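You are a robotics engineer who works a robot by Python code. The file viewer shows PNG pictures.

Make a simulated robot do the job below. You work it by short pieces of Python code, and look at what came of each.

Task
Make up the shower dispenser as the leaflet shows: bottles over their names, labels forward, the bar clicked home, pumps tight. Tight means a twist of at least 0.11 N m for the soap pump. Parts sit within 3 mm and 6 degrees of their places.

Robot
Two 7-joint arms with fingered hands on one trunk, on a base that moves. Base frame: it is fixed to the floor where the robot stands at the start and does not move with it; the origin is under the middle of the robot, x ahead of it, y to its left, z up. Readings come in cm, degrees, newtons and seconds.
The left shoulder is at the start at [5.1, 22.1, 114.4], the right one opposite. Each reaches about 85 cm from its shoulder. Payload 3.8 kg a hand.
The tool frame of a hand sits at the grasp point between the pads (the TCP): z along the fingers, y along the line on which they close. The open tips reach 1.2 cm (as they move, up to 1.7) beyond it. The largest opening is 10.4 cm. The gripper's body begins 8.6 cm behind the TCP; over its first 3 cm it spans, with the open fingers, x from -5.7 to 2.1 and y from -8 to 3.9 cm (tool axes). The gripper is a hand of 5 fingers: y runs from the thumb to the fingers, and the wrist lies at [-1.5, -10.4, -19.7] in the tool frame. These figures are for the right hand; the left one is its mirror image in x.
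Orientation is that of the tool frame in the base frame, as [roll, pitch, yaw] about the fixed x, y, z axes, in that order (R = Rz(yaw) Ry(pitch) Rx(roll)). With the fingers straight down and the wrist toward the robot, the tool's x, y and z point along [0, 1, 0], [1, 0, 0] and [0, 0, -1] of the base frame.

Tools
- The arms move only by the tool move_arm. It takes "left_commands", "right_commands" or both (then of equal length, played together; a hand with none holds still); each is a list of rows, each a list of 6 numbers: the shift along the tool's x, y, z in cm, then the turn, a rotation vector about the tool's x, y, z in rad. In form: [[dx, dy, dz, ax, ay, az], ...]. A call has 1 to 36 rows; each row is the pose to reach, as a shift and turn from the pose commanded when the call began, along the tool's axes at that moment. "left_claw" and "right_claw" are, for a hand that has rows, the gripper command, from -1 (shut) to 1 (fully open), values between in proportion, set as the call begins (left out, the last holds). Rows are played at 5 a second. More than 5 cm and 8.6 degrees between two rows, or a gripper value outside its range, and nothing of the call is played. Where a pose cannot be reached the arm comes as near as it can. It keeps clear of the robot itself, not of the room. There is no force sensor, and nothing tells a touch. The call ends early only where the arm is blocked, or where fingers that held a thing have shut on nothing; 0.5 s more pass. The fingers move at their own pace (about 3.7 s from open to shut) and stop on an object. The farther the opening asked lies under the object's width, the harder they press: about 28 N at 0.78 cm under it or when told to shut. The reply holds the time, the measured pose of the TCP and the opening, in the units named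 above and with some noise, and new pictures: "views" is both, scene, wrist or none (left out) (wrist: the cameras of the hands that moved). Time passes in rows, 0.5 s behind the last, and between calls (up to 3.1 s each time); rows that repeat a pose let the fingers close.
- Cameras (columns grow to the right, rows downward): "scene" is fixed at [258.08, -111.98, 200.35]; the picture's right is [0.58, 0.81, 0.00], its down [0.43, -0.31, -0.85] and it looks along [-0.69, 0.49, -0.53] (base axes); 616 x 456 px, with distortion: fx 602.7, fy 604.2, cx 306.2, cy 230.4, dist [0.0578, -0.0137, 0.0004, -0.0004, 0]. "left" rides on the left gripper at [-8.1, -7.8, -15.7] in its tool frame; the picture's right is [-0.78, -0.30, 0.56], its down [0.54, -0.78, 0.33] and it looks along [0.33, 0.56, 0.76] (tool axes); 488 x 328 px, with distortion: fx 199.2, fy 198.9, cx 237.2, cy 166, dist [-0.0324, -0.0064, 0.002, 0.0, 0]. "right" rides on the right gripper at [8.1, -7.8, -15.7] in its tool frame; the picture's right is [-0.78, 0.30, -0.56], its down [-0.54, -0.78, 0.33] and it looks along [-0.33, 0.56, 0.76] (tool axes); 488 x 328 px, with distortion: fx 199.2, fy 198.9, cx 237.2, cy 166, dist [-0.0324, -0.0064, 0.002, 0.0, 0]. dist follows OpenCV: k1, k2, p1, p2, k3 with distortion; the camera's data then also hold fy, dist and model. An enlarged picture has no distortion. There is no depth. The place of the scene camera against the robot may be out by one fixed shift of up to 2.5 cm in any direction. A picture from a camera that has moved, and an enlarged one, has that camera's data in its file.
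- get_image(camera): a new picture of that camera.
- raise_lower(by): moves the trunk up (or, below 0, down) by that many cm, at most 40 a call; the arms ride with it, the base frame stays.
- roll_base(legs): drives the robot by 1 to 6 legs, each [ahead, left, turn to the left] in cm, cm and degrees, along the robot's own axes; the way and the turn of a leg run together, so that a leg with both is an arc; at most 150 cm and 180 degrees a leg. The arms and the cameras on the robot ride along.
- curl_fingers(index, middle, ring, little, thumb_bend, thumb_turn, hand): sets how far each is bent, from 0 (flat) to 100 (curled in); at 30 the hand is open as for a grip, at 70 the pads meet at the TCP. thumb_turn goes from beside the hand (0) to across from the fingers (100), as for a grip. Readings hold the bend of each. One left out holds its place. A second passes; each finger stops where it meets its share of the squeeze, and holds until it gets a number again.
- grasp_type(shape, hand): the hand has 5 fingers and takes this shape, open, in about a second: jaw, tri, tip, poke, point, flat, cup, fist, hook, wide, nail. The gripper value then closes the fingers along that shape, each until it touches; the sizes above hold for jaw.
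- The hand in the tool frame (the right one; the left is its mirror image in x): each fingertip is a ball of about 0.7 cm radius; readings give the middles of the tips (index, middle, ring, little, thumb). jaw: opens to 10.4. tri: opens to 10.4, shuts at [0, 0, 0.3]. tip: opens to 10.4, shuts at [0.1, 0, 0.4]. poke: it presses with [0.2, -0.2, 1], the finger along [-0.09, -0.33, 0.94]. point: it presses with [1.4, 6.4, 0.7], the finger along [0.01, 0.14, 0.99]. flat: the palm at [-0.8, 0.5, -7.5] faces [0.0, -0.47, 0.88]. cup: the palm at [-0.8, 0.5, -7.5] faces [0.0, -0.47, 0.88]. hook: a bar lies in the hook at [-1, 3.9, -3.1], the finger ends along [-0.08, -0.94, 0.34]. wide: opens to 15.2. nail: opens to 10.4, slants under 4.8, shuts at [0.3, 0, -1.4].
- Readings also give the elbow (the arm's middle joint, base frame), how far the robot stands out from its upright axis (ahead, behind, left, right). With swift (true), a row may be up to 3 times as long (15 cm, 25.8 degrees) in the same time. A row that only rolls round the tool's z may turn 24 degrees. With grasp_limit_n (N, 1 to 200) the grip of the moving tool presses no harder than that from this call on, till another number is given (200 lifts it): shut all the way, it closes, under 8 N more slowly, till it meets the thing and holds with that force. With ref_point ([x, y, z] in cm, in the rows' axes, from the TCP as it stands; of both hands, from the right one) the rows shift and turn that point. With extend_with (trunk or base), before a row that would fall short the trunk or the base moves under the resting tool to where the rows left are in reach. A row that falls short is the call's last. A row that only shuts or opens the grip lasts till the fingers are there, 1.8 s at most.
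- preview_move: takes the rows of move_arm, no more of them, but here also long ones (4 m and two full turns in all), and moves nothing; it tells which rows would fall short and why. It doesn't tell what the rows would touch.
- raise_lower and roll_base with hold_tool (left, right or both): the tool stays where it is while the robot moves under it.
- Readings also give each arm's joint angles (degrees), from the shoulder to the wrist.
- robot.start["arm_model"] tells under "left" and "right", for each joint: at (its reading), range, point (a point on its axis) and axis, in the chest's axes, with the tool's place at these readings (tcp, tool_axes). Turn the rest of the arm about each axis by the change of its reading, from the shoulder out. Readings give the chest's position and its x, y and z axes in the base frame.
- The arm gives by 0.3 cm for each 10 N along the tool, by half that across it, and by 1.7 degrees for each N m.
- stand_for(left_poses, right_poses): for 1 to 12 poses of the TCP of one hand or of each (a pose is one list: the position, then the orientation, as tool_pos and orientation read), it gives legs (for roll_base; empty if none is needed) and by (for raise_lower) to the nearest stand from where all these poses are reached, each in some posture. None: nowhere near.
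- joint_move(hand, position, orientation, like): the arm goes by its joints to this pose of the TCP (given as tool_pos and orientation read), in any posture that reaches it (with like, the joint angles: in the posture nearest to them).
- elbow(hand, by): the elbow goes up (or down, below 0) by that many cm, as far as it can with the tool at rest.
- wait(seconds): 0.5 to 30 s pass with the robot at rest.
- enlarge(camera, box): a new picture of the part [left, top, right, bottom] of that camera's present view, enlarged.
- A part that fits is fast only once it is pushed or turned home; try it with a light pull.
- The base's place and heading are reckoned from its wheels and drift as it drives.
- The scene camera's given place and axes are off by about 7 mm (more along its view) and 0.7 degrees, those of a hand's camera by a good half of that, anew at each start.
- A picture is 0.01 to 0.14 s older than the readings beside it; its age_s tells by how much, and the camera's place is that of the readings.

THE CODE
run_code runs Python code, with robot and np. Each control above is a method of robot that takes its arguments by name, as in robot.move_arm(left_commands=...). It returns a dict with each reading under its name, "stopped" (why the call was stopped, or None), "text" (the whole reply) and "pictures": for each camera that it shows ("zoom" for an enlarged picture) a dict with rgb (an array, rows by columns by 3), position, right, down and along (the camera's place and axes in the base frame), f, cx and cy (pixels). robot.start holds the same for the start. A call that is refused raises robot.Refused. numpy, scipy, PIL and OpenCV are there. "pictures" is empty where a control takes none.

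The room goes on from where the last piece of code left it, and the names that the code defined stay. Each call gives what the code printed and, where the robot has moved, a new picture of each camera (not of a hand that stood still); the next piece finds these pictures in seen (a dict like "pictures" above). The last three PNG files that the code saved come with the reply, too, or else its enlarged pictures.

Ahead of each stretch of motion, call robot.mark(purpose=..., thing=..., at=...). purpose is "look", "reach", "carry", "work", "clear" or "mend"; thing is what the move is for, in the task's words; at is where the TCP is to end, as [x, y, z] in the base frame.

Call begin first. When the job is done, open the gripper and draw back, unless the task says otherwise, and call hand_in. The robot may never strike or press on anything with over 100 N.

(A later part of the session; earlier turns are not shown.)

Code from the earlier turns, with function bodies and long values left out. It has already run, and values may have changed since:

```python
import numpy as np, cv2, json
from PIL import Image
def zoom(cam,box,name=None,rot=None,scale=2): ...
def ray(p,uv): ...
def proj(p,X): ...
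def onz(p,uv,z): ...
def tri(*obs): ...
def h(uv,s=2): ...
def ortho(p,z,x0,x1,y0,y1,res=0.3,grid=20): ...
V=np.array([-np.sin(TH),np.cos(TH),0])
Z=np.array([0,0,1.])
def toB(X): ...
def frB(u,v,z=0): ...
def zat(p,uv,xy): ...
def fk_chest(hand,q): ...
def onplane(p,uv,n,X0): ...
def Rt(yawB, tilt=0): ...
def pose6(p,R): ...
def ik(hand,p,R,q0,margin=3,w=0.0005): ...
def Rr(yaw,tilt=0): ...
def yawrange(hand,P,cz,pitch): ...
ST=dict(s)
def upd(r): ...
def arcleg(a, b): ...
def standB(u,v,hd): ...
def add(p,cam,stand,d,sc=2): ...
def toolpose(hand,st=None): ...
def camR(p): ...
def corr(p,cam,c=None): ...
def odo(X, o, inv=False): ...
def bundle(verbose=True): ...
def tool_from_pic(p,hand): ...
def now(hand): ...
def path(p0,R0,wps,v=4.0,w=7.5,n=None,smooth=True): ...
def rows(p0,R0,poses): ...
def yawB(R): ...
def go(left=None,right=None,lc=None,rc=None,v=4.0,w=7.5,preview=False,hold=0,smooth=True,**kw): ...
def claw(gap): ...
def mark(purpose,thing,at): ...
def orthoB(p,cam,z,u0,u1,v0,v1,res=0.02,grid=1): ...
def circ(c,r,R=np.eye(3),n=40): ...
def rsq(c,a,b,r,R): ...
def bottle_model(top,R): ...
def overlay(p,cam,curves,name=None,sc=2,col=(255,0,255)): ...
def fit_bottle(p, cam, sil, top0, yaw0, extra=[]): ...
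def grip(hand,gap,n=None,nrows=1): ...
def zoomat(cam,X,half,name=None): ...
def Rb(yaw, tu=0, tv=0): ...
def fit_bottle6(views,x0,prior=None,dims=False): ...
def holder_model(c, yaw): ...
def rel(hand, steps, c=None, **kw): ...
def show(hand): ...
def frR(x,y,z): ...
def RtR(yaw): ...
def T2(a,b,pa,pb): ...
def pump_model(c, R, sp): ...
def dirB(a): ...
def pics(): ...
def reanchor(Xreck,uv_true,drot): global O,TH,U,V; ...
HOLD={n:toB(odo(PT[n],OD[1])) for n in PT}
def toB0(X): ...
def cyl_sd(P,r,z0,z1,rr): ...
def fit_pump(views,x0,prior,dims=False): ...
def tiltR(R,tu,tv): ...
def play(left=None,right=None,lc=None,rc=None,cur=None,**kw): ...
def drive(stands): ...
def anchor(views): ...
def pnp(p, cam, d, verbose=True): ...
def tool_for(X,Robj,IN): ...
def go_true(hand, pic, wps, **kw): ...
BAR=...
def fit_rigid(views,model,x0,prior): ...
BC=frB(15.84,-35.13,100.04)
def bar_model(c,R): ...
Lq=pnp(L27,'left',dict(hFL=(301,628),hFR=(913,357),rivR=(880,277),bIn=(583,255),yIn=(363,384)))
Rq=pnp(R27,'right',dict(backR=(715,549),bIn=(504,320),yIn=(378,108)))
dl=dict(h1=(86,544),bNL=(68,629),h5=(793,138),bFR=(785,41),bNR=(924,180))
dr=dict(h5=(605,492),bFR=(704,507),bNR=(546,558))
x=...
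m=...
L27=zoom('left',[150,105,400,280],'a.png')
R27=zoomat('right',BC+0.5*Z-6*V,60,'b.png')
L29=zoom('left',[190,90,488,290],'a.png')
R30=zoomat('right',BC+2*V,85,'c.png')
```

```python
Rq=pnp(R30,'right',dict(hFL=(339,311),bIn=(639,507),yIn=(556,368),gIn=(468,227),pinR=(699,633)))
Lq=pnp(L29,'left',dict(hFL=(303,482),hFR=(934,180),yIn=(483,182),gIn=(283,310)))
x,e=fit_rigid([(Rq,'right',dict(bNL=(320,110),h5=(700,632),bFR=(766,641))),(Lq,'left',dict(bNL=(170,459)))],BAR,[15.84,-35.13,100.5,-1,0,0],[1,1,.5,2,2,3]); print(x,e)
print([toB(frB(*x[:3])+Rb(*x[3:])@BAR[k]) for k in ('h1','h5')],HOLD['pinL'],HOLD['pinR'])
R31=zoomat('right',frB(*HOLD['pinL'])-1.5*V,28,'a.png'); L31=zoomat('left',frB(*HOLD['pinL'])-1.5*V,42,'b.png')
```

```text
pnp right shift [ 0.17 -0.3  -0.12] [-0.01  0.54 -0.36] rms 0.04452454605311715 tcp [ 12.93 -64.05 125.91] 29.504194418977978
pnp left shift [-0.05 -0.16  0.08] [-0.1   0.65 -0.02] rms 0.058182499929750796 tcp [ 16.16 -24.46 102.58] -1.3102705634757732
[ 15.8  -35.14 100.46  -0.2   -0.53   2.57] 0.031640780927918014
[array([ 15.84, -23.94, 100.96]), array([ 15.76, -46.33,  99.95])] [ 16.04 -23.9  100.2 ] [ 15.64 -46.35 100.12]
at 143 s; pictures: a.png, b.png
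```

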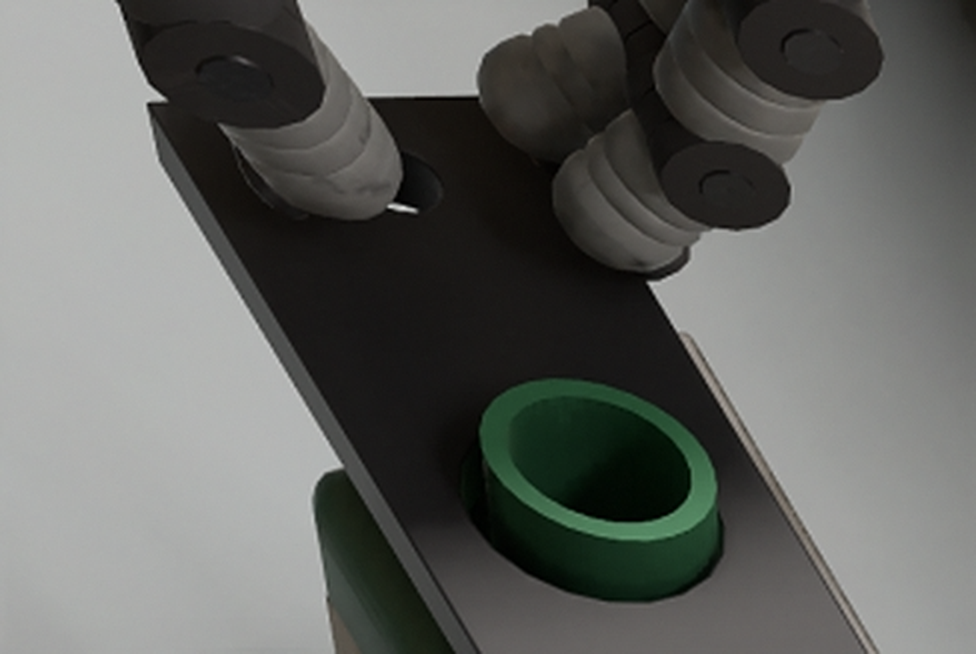

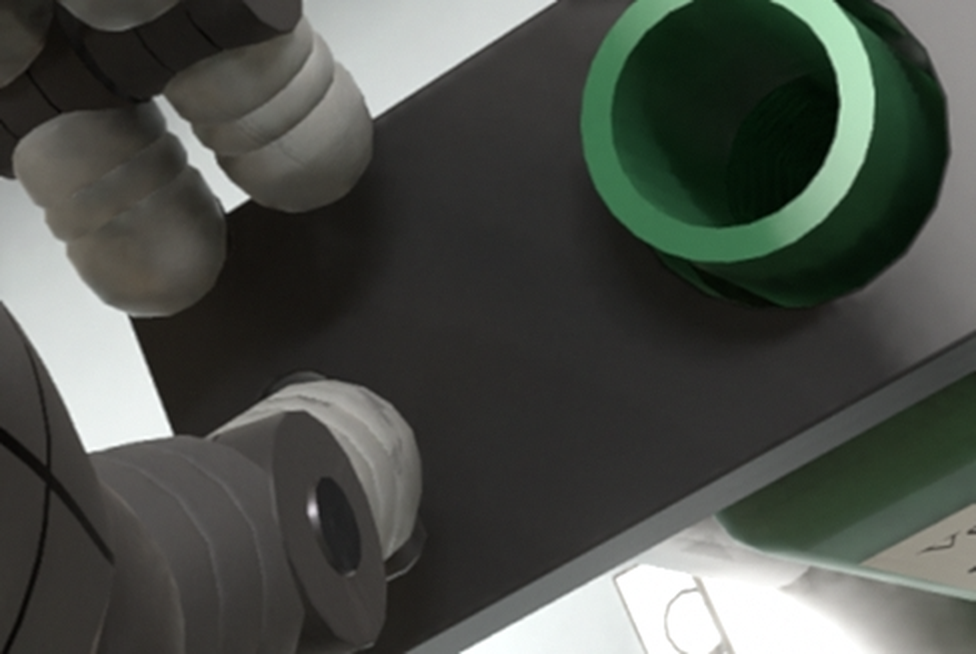

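```python
mark('mend','bar',frB(16.4,-24.4,101.8))
r=rel('left',[(-0.2,0,-0.35),(-0.2,0,-0.68),(-0.15,0,-0.7),(-0.05,0,-0.7),(0.05,0,-0.72),(0.15,0,-0.74),(0.22,0,-0.76)])
print(ST['left_fingertips'])
R31=zoomat('right',frB(*HOLD['pinL'])-1.5*V,28,'a.png'); R30=zoomat('right',BC+0*V,85,'c.png')
```

```text
left B [ 16.3  -24.49 102.38] yaw -1.4 zax [0.02 0.02] | read [ 16.3  -24.48 102.25] -1.4 [0.  0.2] gap 1.44 q [81.1, 43.4, -86.9, 117.0, 44.8, -81.1, 78.6] elb [ -4.4    8.53 122.69]
[[-0.85, 1.32, 0.4], [0.91, 1.21, 0.26], [2.55, -0.81, -5.42], [3.58, -0.81, -6.09], [0.04, -1.6, 0.3]]
at 145 s; pictures: scene, a.png, c.png
```

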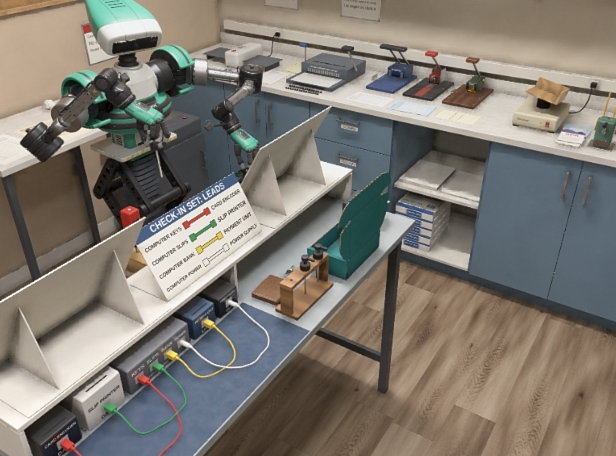

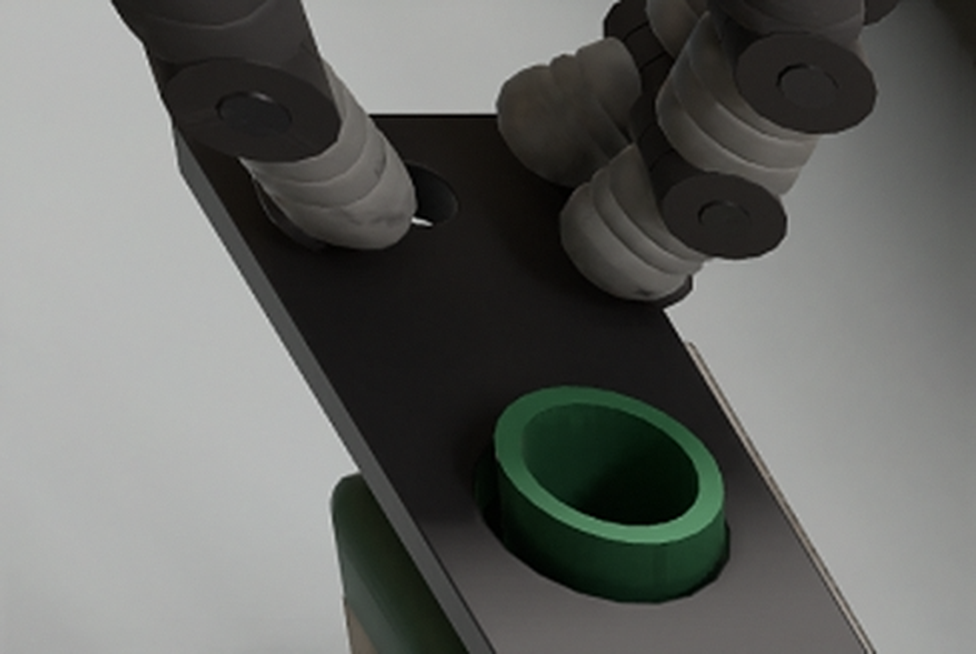

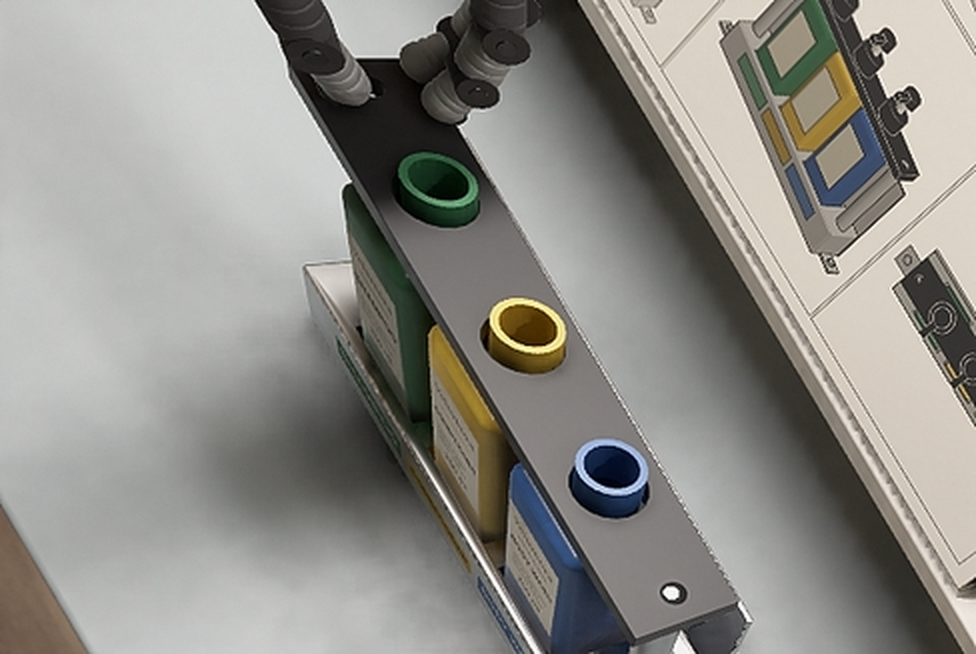

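```python
R32=zoomat('right',frB(*HOLD['pinL'])+0.7*Z,14)
print(R32['f'],R31['f'])
Rq=pnp(R30,'right',dict(hFL=(304,265),pinR=(672,593),backR=(751,617),bIn=(612,464)))
def samepose(p,q):
    r=dict(p)
    for k in ('position','right','down','along'): r[k]=q[k]
    return r
q=samepose(R31,Rq)
overlay(q,'right',[circ(frB(*HOLD['pinL']),0.27),[frB(*HOLD['backL'])],circ(frB(*HOLD['pinL'])+0.85*Z,0.47),circ(frB(*HOLD['gIn']),1.18)],'a.png')
for z in (100.9,101.1): print(toB(onz(corr(q,'right'),h((413,193)),z)))
im=(255*(R31['rgb']/255.)**0.55).astype('u1'); Image.fromarray(im[50:140,150:280]).resize((1040,720),Image.BICUBIC).save('b.png')
L29=zoom('left',[190,130,370,260],'c.png')
```

```text
2202.2 1473.9
pnp right shift [-0.14 -0.22 -0.05] [ 0.05  0.14 -0.32] rms 0.0386091988019882 tcp [ 12.55 -64.11 126.01] 29.585356750572096
[ 15.82 -23.82 100.9 ]
[ 15.75 -24.01 101.1 ]
at 145 s; pictures: a.png, b.png, c.png
```

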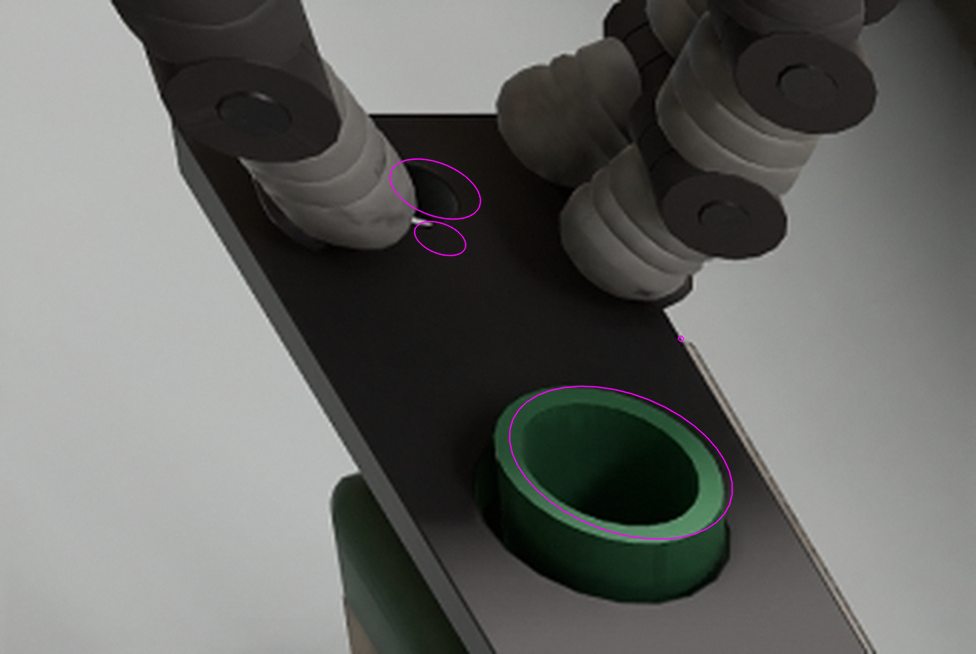

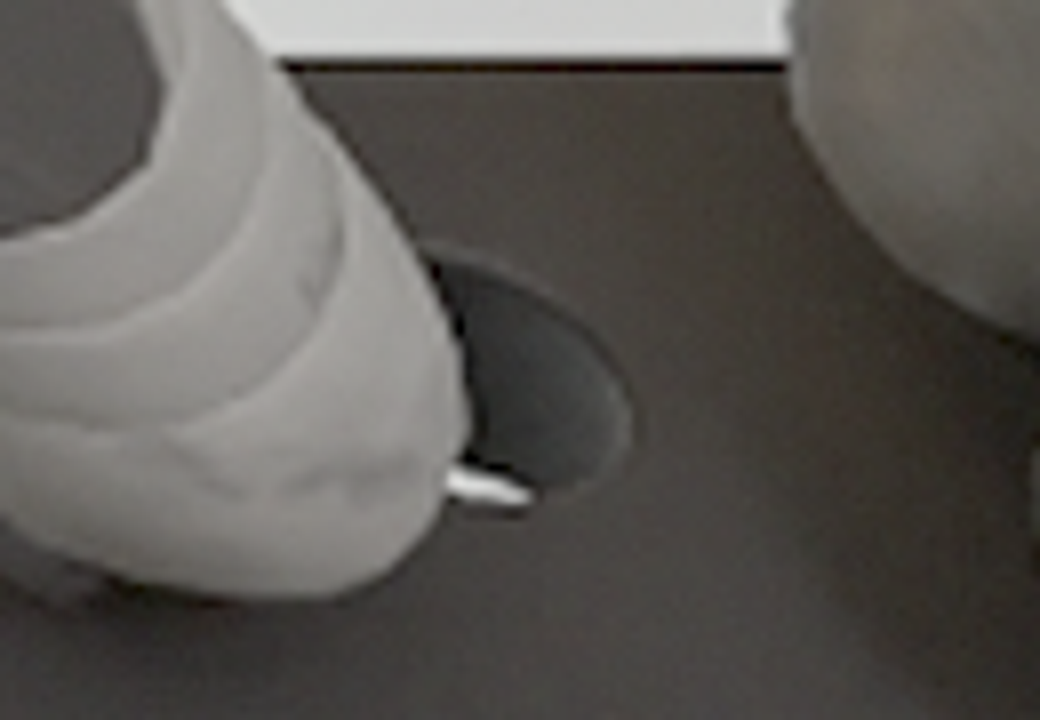

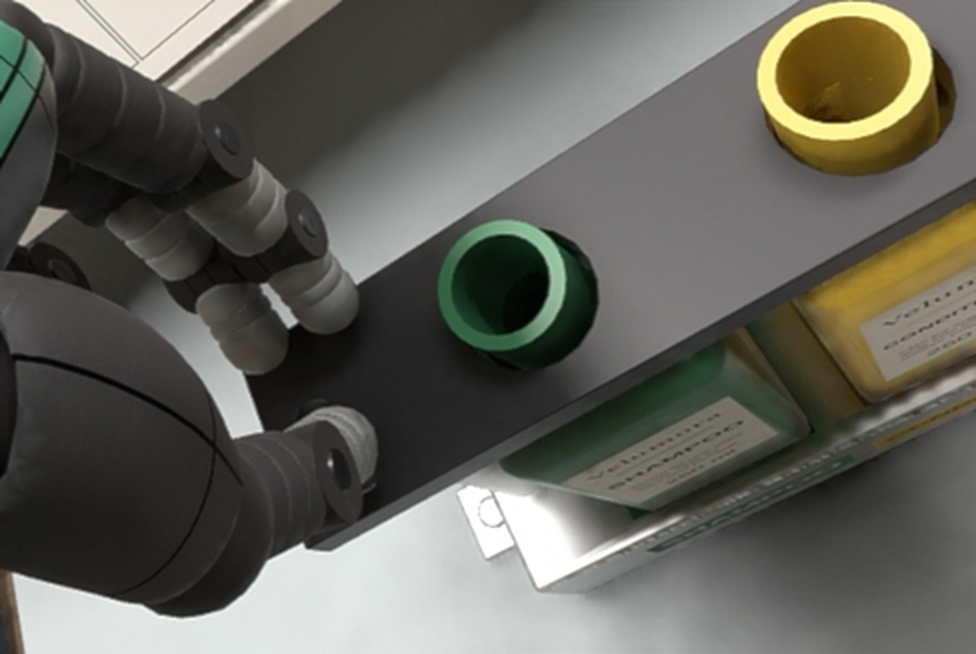

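```python
mark('mend','bar',frB(16.7,-24.4,102.1))
r=rel('left',[(0.0,0,0.25),(0.1,0,0.28),(0.2,0,0.28),(0.3,0,0.28)])
print(ST['left_fingertips'])
R31=zoomat('right',frB(*HOLD['pinL'])-1.5*V,28,'a.png'); R30=zoomat('right',BC+0*V,85,'c.png')
```

```text
left B [ 16.63 -24.52 102.21] yaw -1.3 zax [-0.12  0.06] | read [ 16.64 -24.47 102.09] -1.2 [-0.2  0.1] gap 1.49 q [81.0, 43.2, -86.9, 116.3, 44.9, -80.9, 78.2] elb [ -3.99   8.6  123.07]
[[-0.97, 1.4, 0.4], [0.81, 1.37, 0.42], [2.55, -0.81, -5.42], [3.58, -0.81, -6.09], [0.02, -1.42, 0.21]]
at 146 s; pictures: scene, left, a.png, c.png
```

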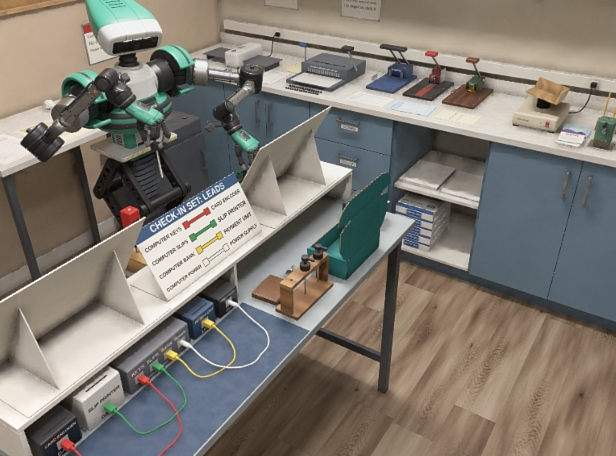

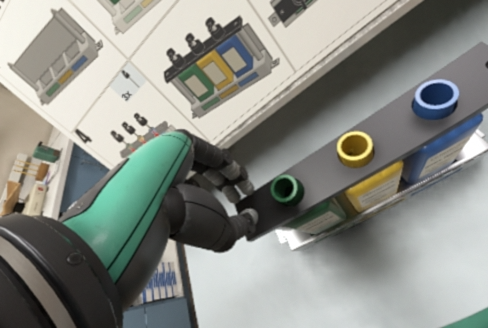

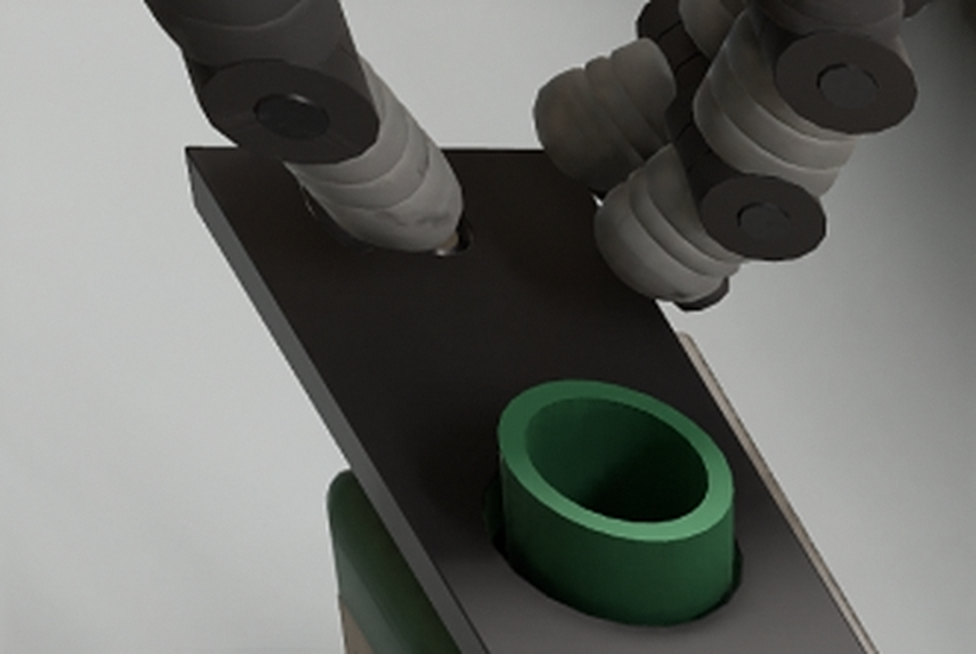

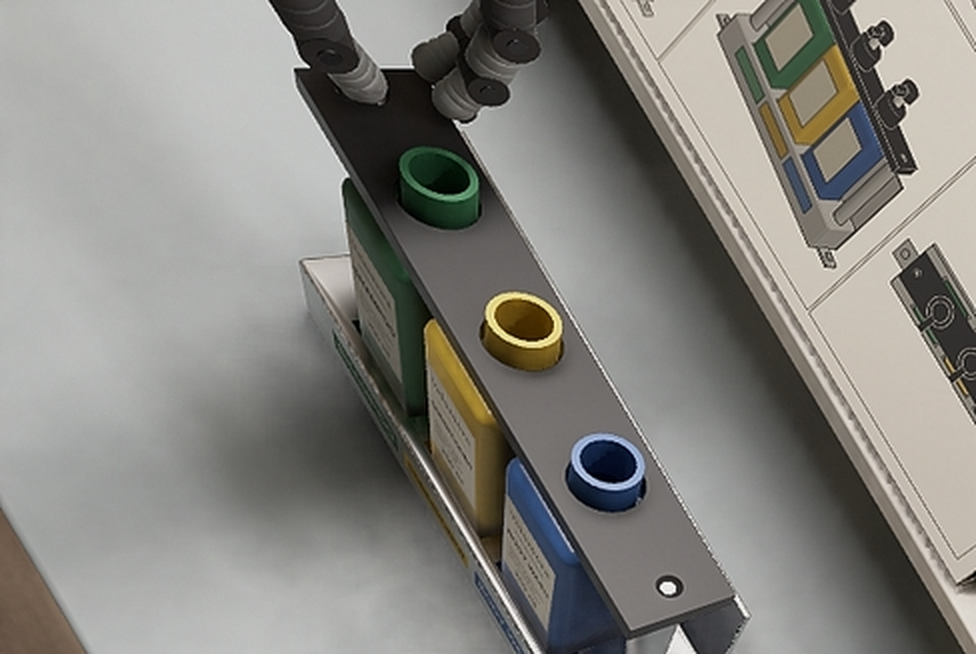

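```python
Rb0=R30
mark('work','bar',frB(16.05,-24.5,101.2))
r=rel('left',[(-0.55,0,0),(-0.58,0,-0.4),(-0.58,0,-0.8),(-0.58,0,-1.2),(-0.58,0,-1.55),(-0.58,0,-1.8)])
print(ST['left_fingertips'])
R31=zoomat('right',frB(*HOLD['pinL'])-1.5*V,28,'a.png'); R30=zoomat('right',BC+0*V,85,'c.png')
```

```text
left B [ 15.95 -24.66 101.3 ] yaw -1.3 zax [ 0.01 -0.37] | read [ 15.99 -24.68 101.35] -1.4 [-0.  -0.1] gap 1.36 q [80.7, 43.4, -88.4, 116.9, 43.6, -79.9, 79.8] elb [ -4.21   8.42 122.6 ]
[[-0.97, 1.4, 0.4], [0.86, 1.33, 0.44], [2.55, -0.81, -5.42], [3.58, -0.81, -6.09], [0.06, -1.29, 0.28]]
at 148 s; pictures: scene, left, a.png, c.png
```

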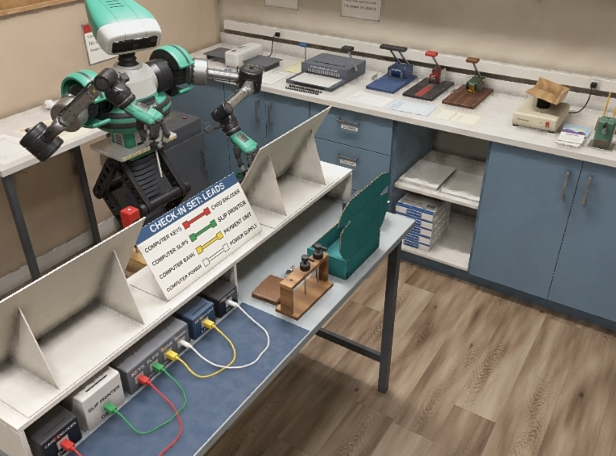

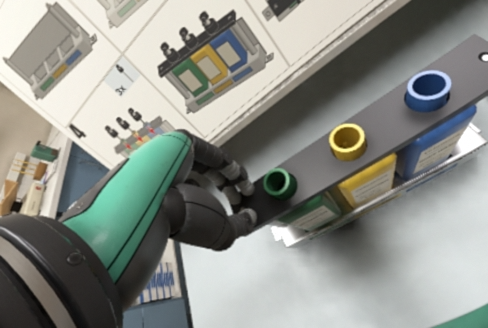

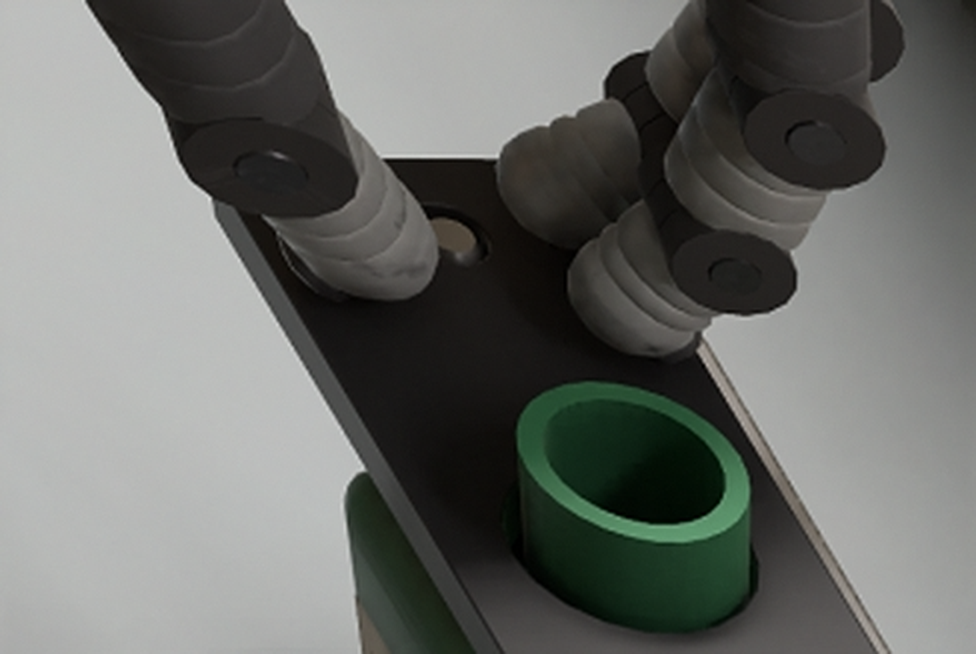

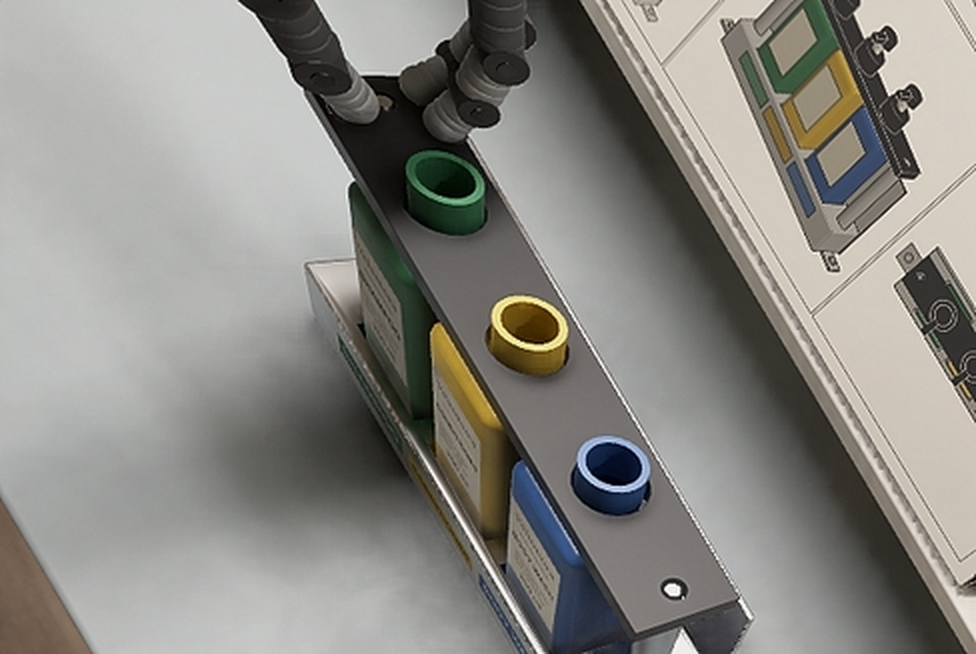

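```python
mark('work','bar',frB(15.66,-45.9,101.2))
r=rel('left',[(0,0,1.3),(0,-0.1,3.2),(0,-1.5,4.6),(-0.1,-5,4.9),(-0.15,-9,5),(-0.2,-13,5),(-0.3,-17,4.9),(-0.35,-20,4.6),(-0.35,-21.2,3.6),(-0.35,-21.3,2.4),(-0.35,-21.3,1.7),(-0.35,-21.3,1.2),(-0.35,-21.3,0.75),(-0.35,-21.3,0.35),(-0.35,-21.3,0.0)])
print(ST['left_fingertips'])
R30=zoomat('right',BC-2*V,95,'c.png'); L29=zoom('left',[130,130,370,320],'a.png')
```

```text
left B [ 15.72 -45.82 101.4 ] yaw -1.3 zax [-0.11 -0.44] | read [ 15.54 -45.92 101.43] -1.4 [-0.1 -0.2] gap 1.48 q [81.8, 2.2, -89.2, 84.9, 43.1, -86.3, 86.4] elb [  0.43 -11.66 122.23]
[[-0.97, 1.4, 0.4], [0.93, 1.3, 0.47], [2.55, -0.81, -5.42], [3.58, -0.81, -6.09], [0.09, -1.44, 0.32]]
at 151 s; pictures: scene, left, c.png, a.png
```

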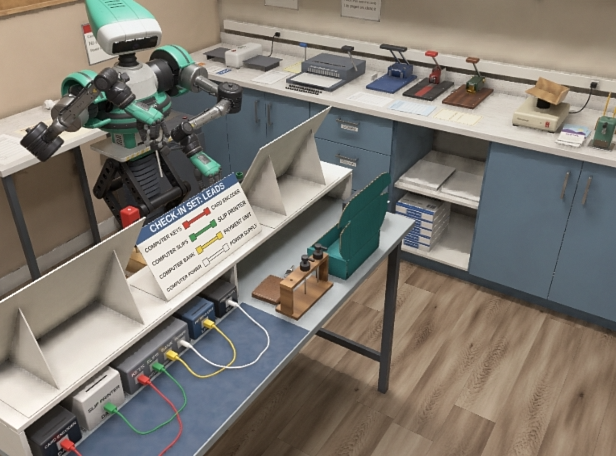

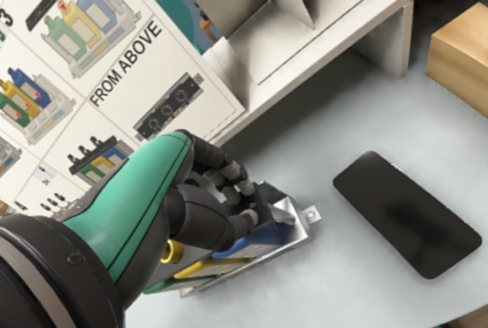

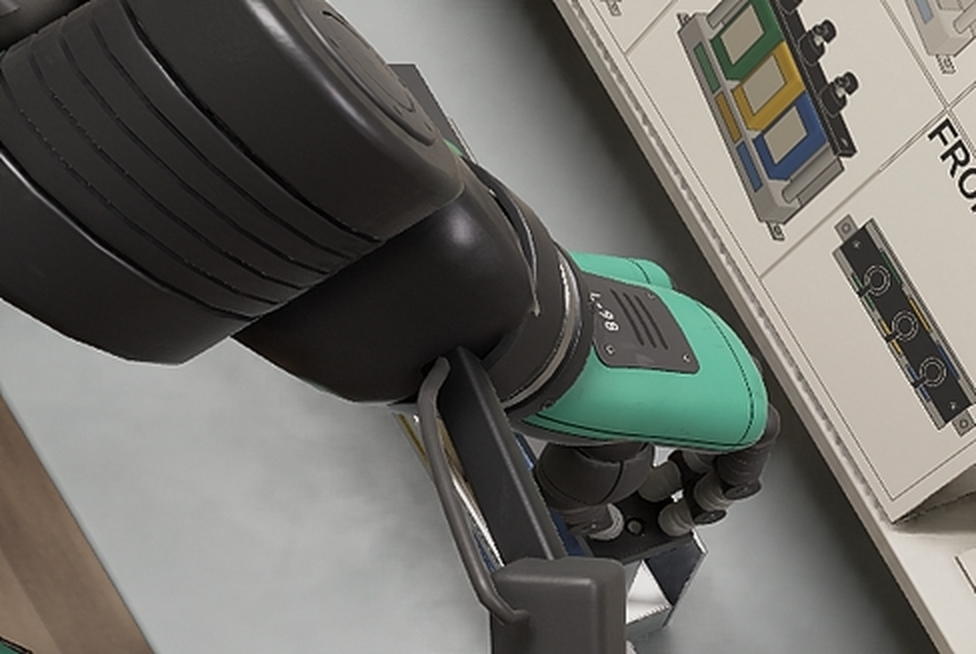

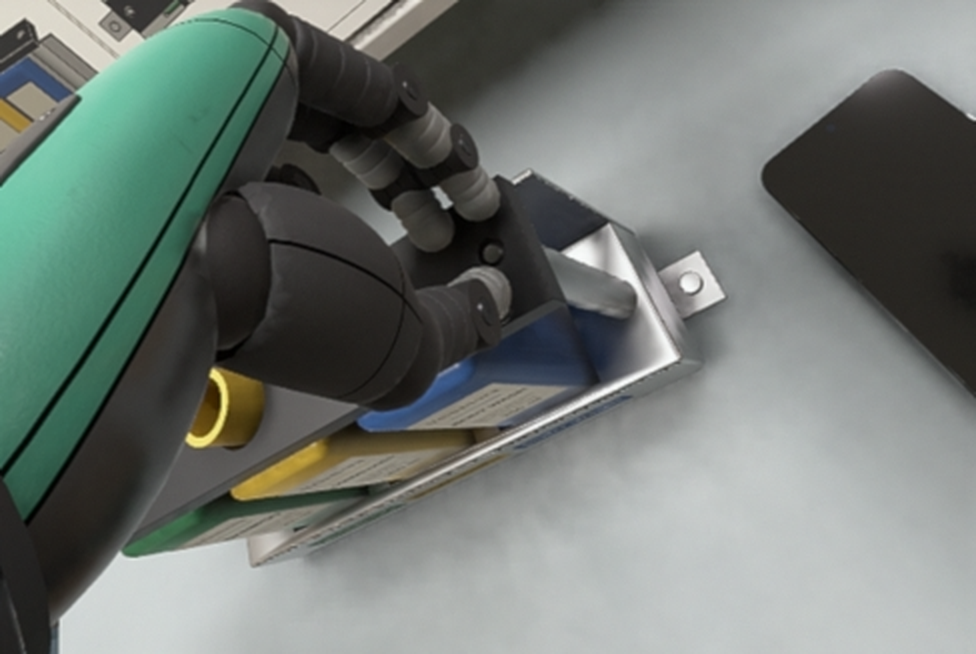

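```python
mark('reach','bar',frB(16.0,-35.13,100.35))
r=rel('left',[(0,0,1.3),(0,0.2,3.2),(0.05,1.2,4.4),(0.1,3.2,4.7),(0.2,5.5,4.7),(0.25,7.8,4.6),(0.3,9.7,4.3),(0.3,10.6,4.0)],c=claw(5.6))
R30=zoomat('right',BC-4*V,75,'c.png'); L29=zoom('left',[150,105,400,280],'a.png'); L28=zoomat('left',frB(*HOLD['pinR']),45,'b.png')
```

```text
left B [ 16.19 -35.29 104.19] yaw -1.5 zax [-0.2   0.01] | read [ 16.17 -35.14 104.19] -1.4 [-0.2  0.1] gap 5.64 q [83.9, 23.0, -86.7, 104.9, 46.2, -87.9, 83.7] elb [  0.05  -1.03 123.05]
at 153 s; pictures: scene, left, c.png, a.png, b.png
```

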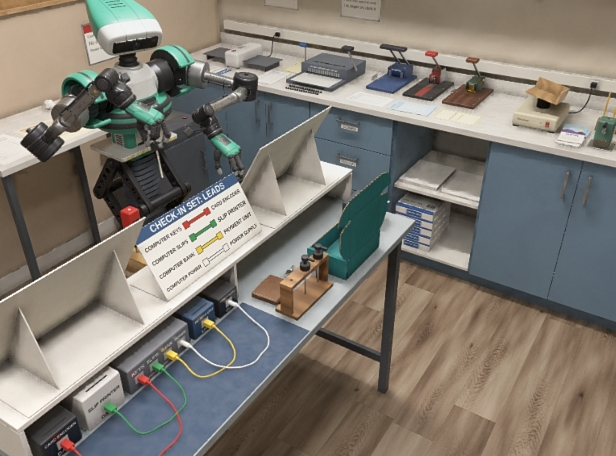

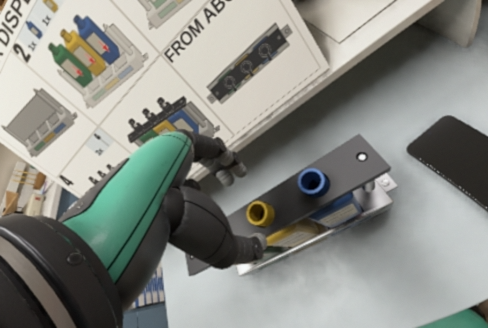

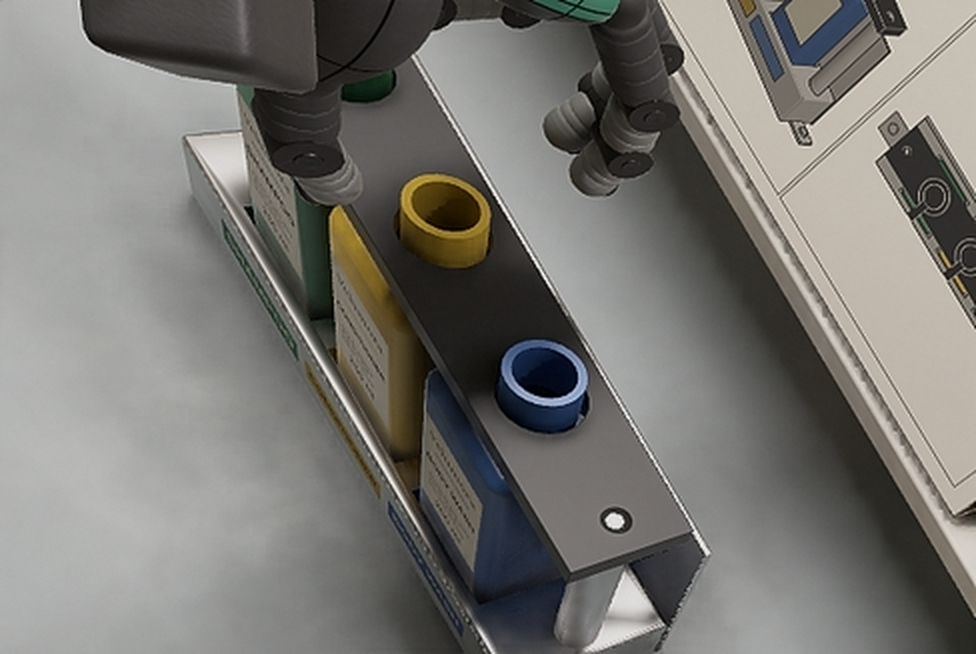

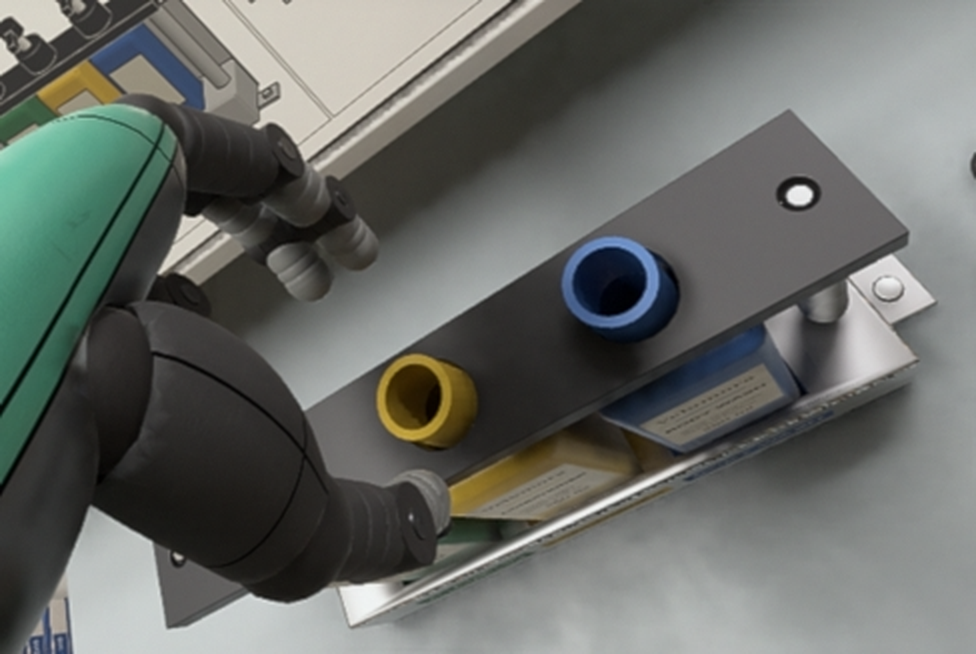

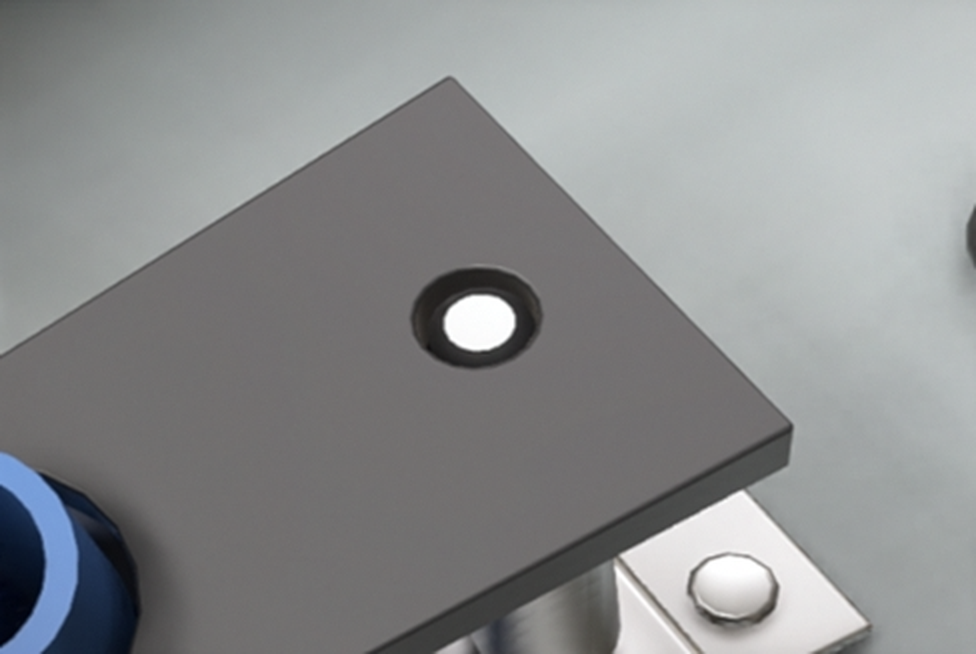

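```python
Lq=pnp(L29,'left',dict(hFL=(351,627),hFR=(920,360),rivR=(888,287),pinR=(799,194),pinL=(177,557)))
Rq=pnp(R30,'right',dict(hFL=(184,136),pinR=(616,521),backR=(709,553)))
dl=dict(bNL=(167,627),h5=(798,193),bFR=(788,109),bNR=(908,232)); dr=dict(h5=(616,520),bFR=(694,534),bNR=(569,573))
for vs in ([(Lq,'left',dl)],[(Rq,'right',dr)],[(Lq,'left',dl),(Rq,'right',dr)]):
    x,e=fit_rigid(vs,BAR,[15.84,-35.13,100.1,-1,0,0],[.04,.04,1,.3,2,2]); print(x,e,[toB(frB(*x[:3])+Rb(*x[3:])@BAR[k]) for k in ('h1','h5')])
R31=zoomat('right',frB(*HOLD['pinR'])-1*Z,28,'a.png'); L31=zoomat('left',frB(*HOLD['pinL'])-2*V,40,'b.png'); a=zoom('left',[110,75,200,135],'c.png')
```

```text
pnp left shift [-0.    0.04 -0.08] [ 0.19  0.21 -0.05] rms 0.0476961573459162 tcp [ 16.19 -35.25 104.12] -1.4990502787272277
pnp right shift [-0.07 -0.22 -0.  ] [ 0.02 -0.01 -0.16] rms 0.005433294876075726 tcp [ 12.77 -63.98 125.95] 29.716052177583016
[ 15.89 -35.12 100.18  -1.17  -0.22  -0.19] 0.011347945063645157 [array([ 16.12, -23.91, 100.14]), array([ 15.66, -46.33, 100.21])]
[ 15.85 -35.16 100.37  -1.16  -1.23   1.2 ] 0.03940762721676861 [array([ 16.08, -23.96, 100.6 ]), array([ 15.62, -46.37, 100.14])]
[ 15.9  -35.15 100.12  -1.16  -0.56   0.13] 0.037973068486077524 [array([ 16.12, -23.94, 100.14]), array([ 15.67, -46.35, 100.1 ])]
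at 153 s; pictures: a.png, b.png, c.png
```

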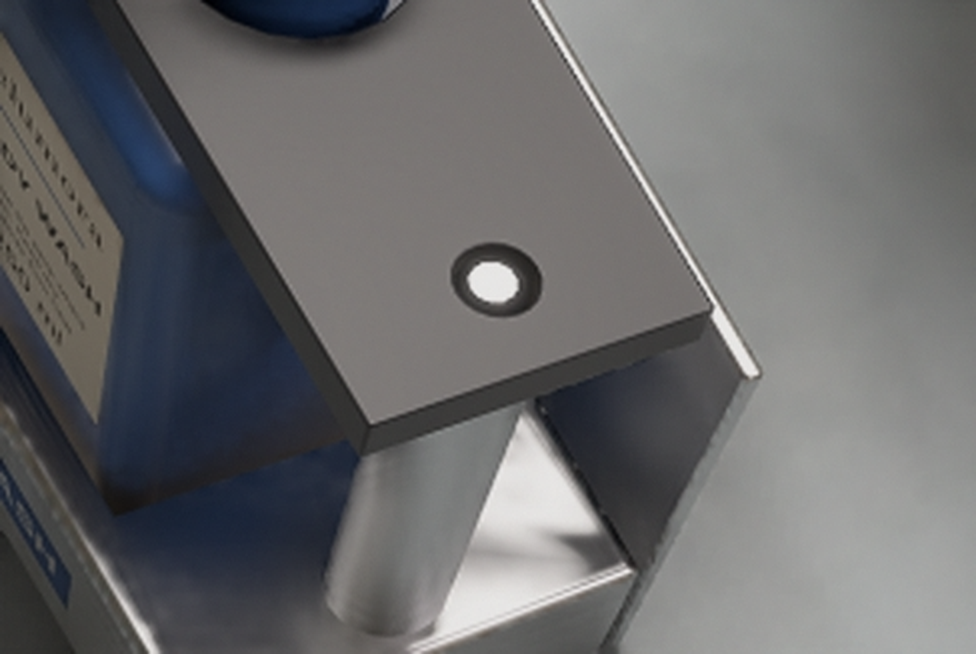

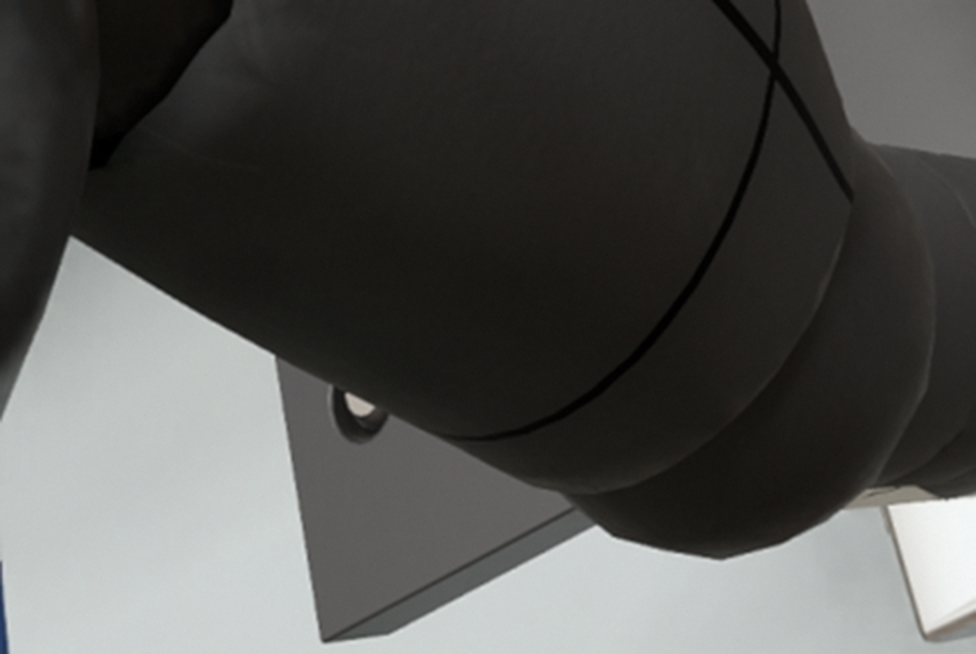

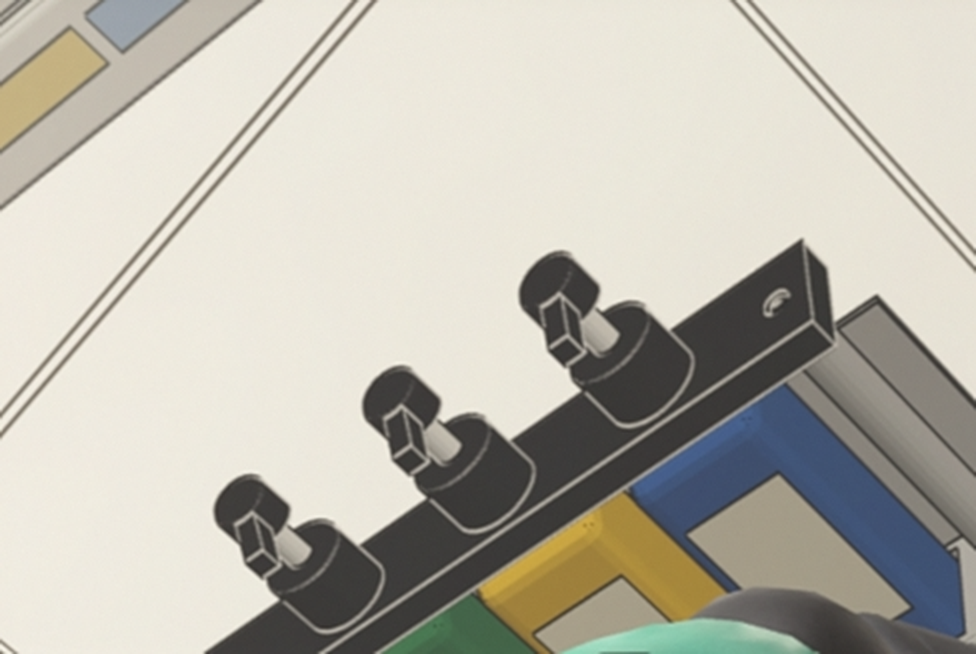

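```python
mark('reach','bar',frB(16.1,-35.15,100.45))
r=rel('left',[(-0.05,0.1,-1),(-0.08,0.1,-2.6),(-0.08,0.1,-3.7)],c=claw(5.0))
r=grip('left',0,4)
Ra=zoom('right',[50,40,200,190])
mark('work','bar',frB(16.1,-35.15,100.8))
r=rel('left',[(0,0,0.12),(0,0,0.25),(0,0,0.38)])
Rb_=zoom('right',[50,40,200,190]); print(ST['left_fingertips'])
Image.fromarray(np.hstack([Ra['rgb'],Rb_['rgb']])).resize((1952,654),Image.LANCZOS).save('a.png')
R31=zoomat('right',frB(*HOLD['pinR'])-1*Z,28,'b.png')
```

```text
left B [ 16.04 -35.09 100.59] yaw -1.3 zax [-0.26  0.07] | read [ 16.07 -35.05 100.64] -1.4 [-0.2  0.1] gap 4.9 q [81.5, 23.0, -90.0, 104.2, 42.9, -84.9, 85.7] elb [ -0.09  -1.15 121.51]
left B [ 16.02 -35.05 100.5 ] yaw -1.4 zax [-0.22  0.09] | read [ 15.94 -35.01 100.6 ] -1.4 [-0.2  0.1] gap 3.91 q [81.5, 23.1, -90.0, 104.3, 42.8, -84.9, 85.8] elb [ -0.36  -1.02 122.12]
[[-0.94, 2.5, 0.32], [0.94, 2.51, 0.43], [2.45, -0.64, -5.92], [3.54, -0.79, -6.45], [-0.03, -2.79, 0.32]] [56.0, 56.0, 98.0, 99.0, 54.0, 100.0] 155.2
left joints allow a turn about the tool's z of [180.0, -120.0]
left B [ 15.99 -35.12 101.12] yaw -1.3 zax [-0.12  0.  ] | read [ 15.92 -35.02 101.01] -1.4 [-0.2  0.1] gap 3.67 q [81.7, 23.1, -89.7, 104.3, 43.2, -85.2, 85.5] elb [  0.05  -0.99 122.04]
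[[-0.91, 2.49, 0.26], [0.89, 2.31, 0.23], [2.51, -0.53, -6.21], [3.73, -0.73, -6.79], [0.06, -2.55, 0.3]]
at 156 s; pictures: scene, left, a.png, b.png
```

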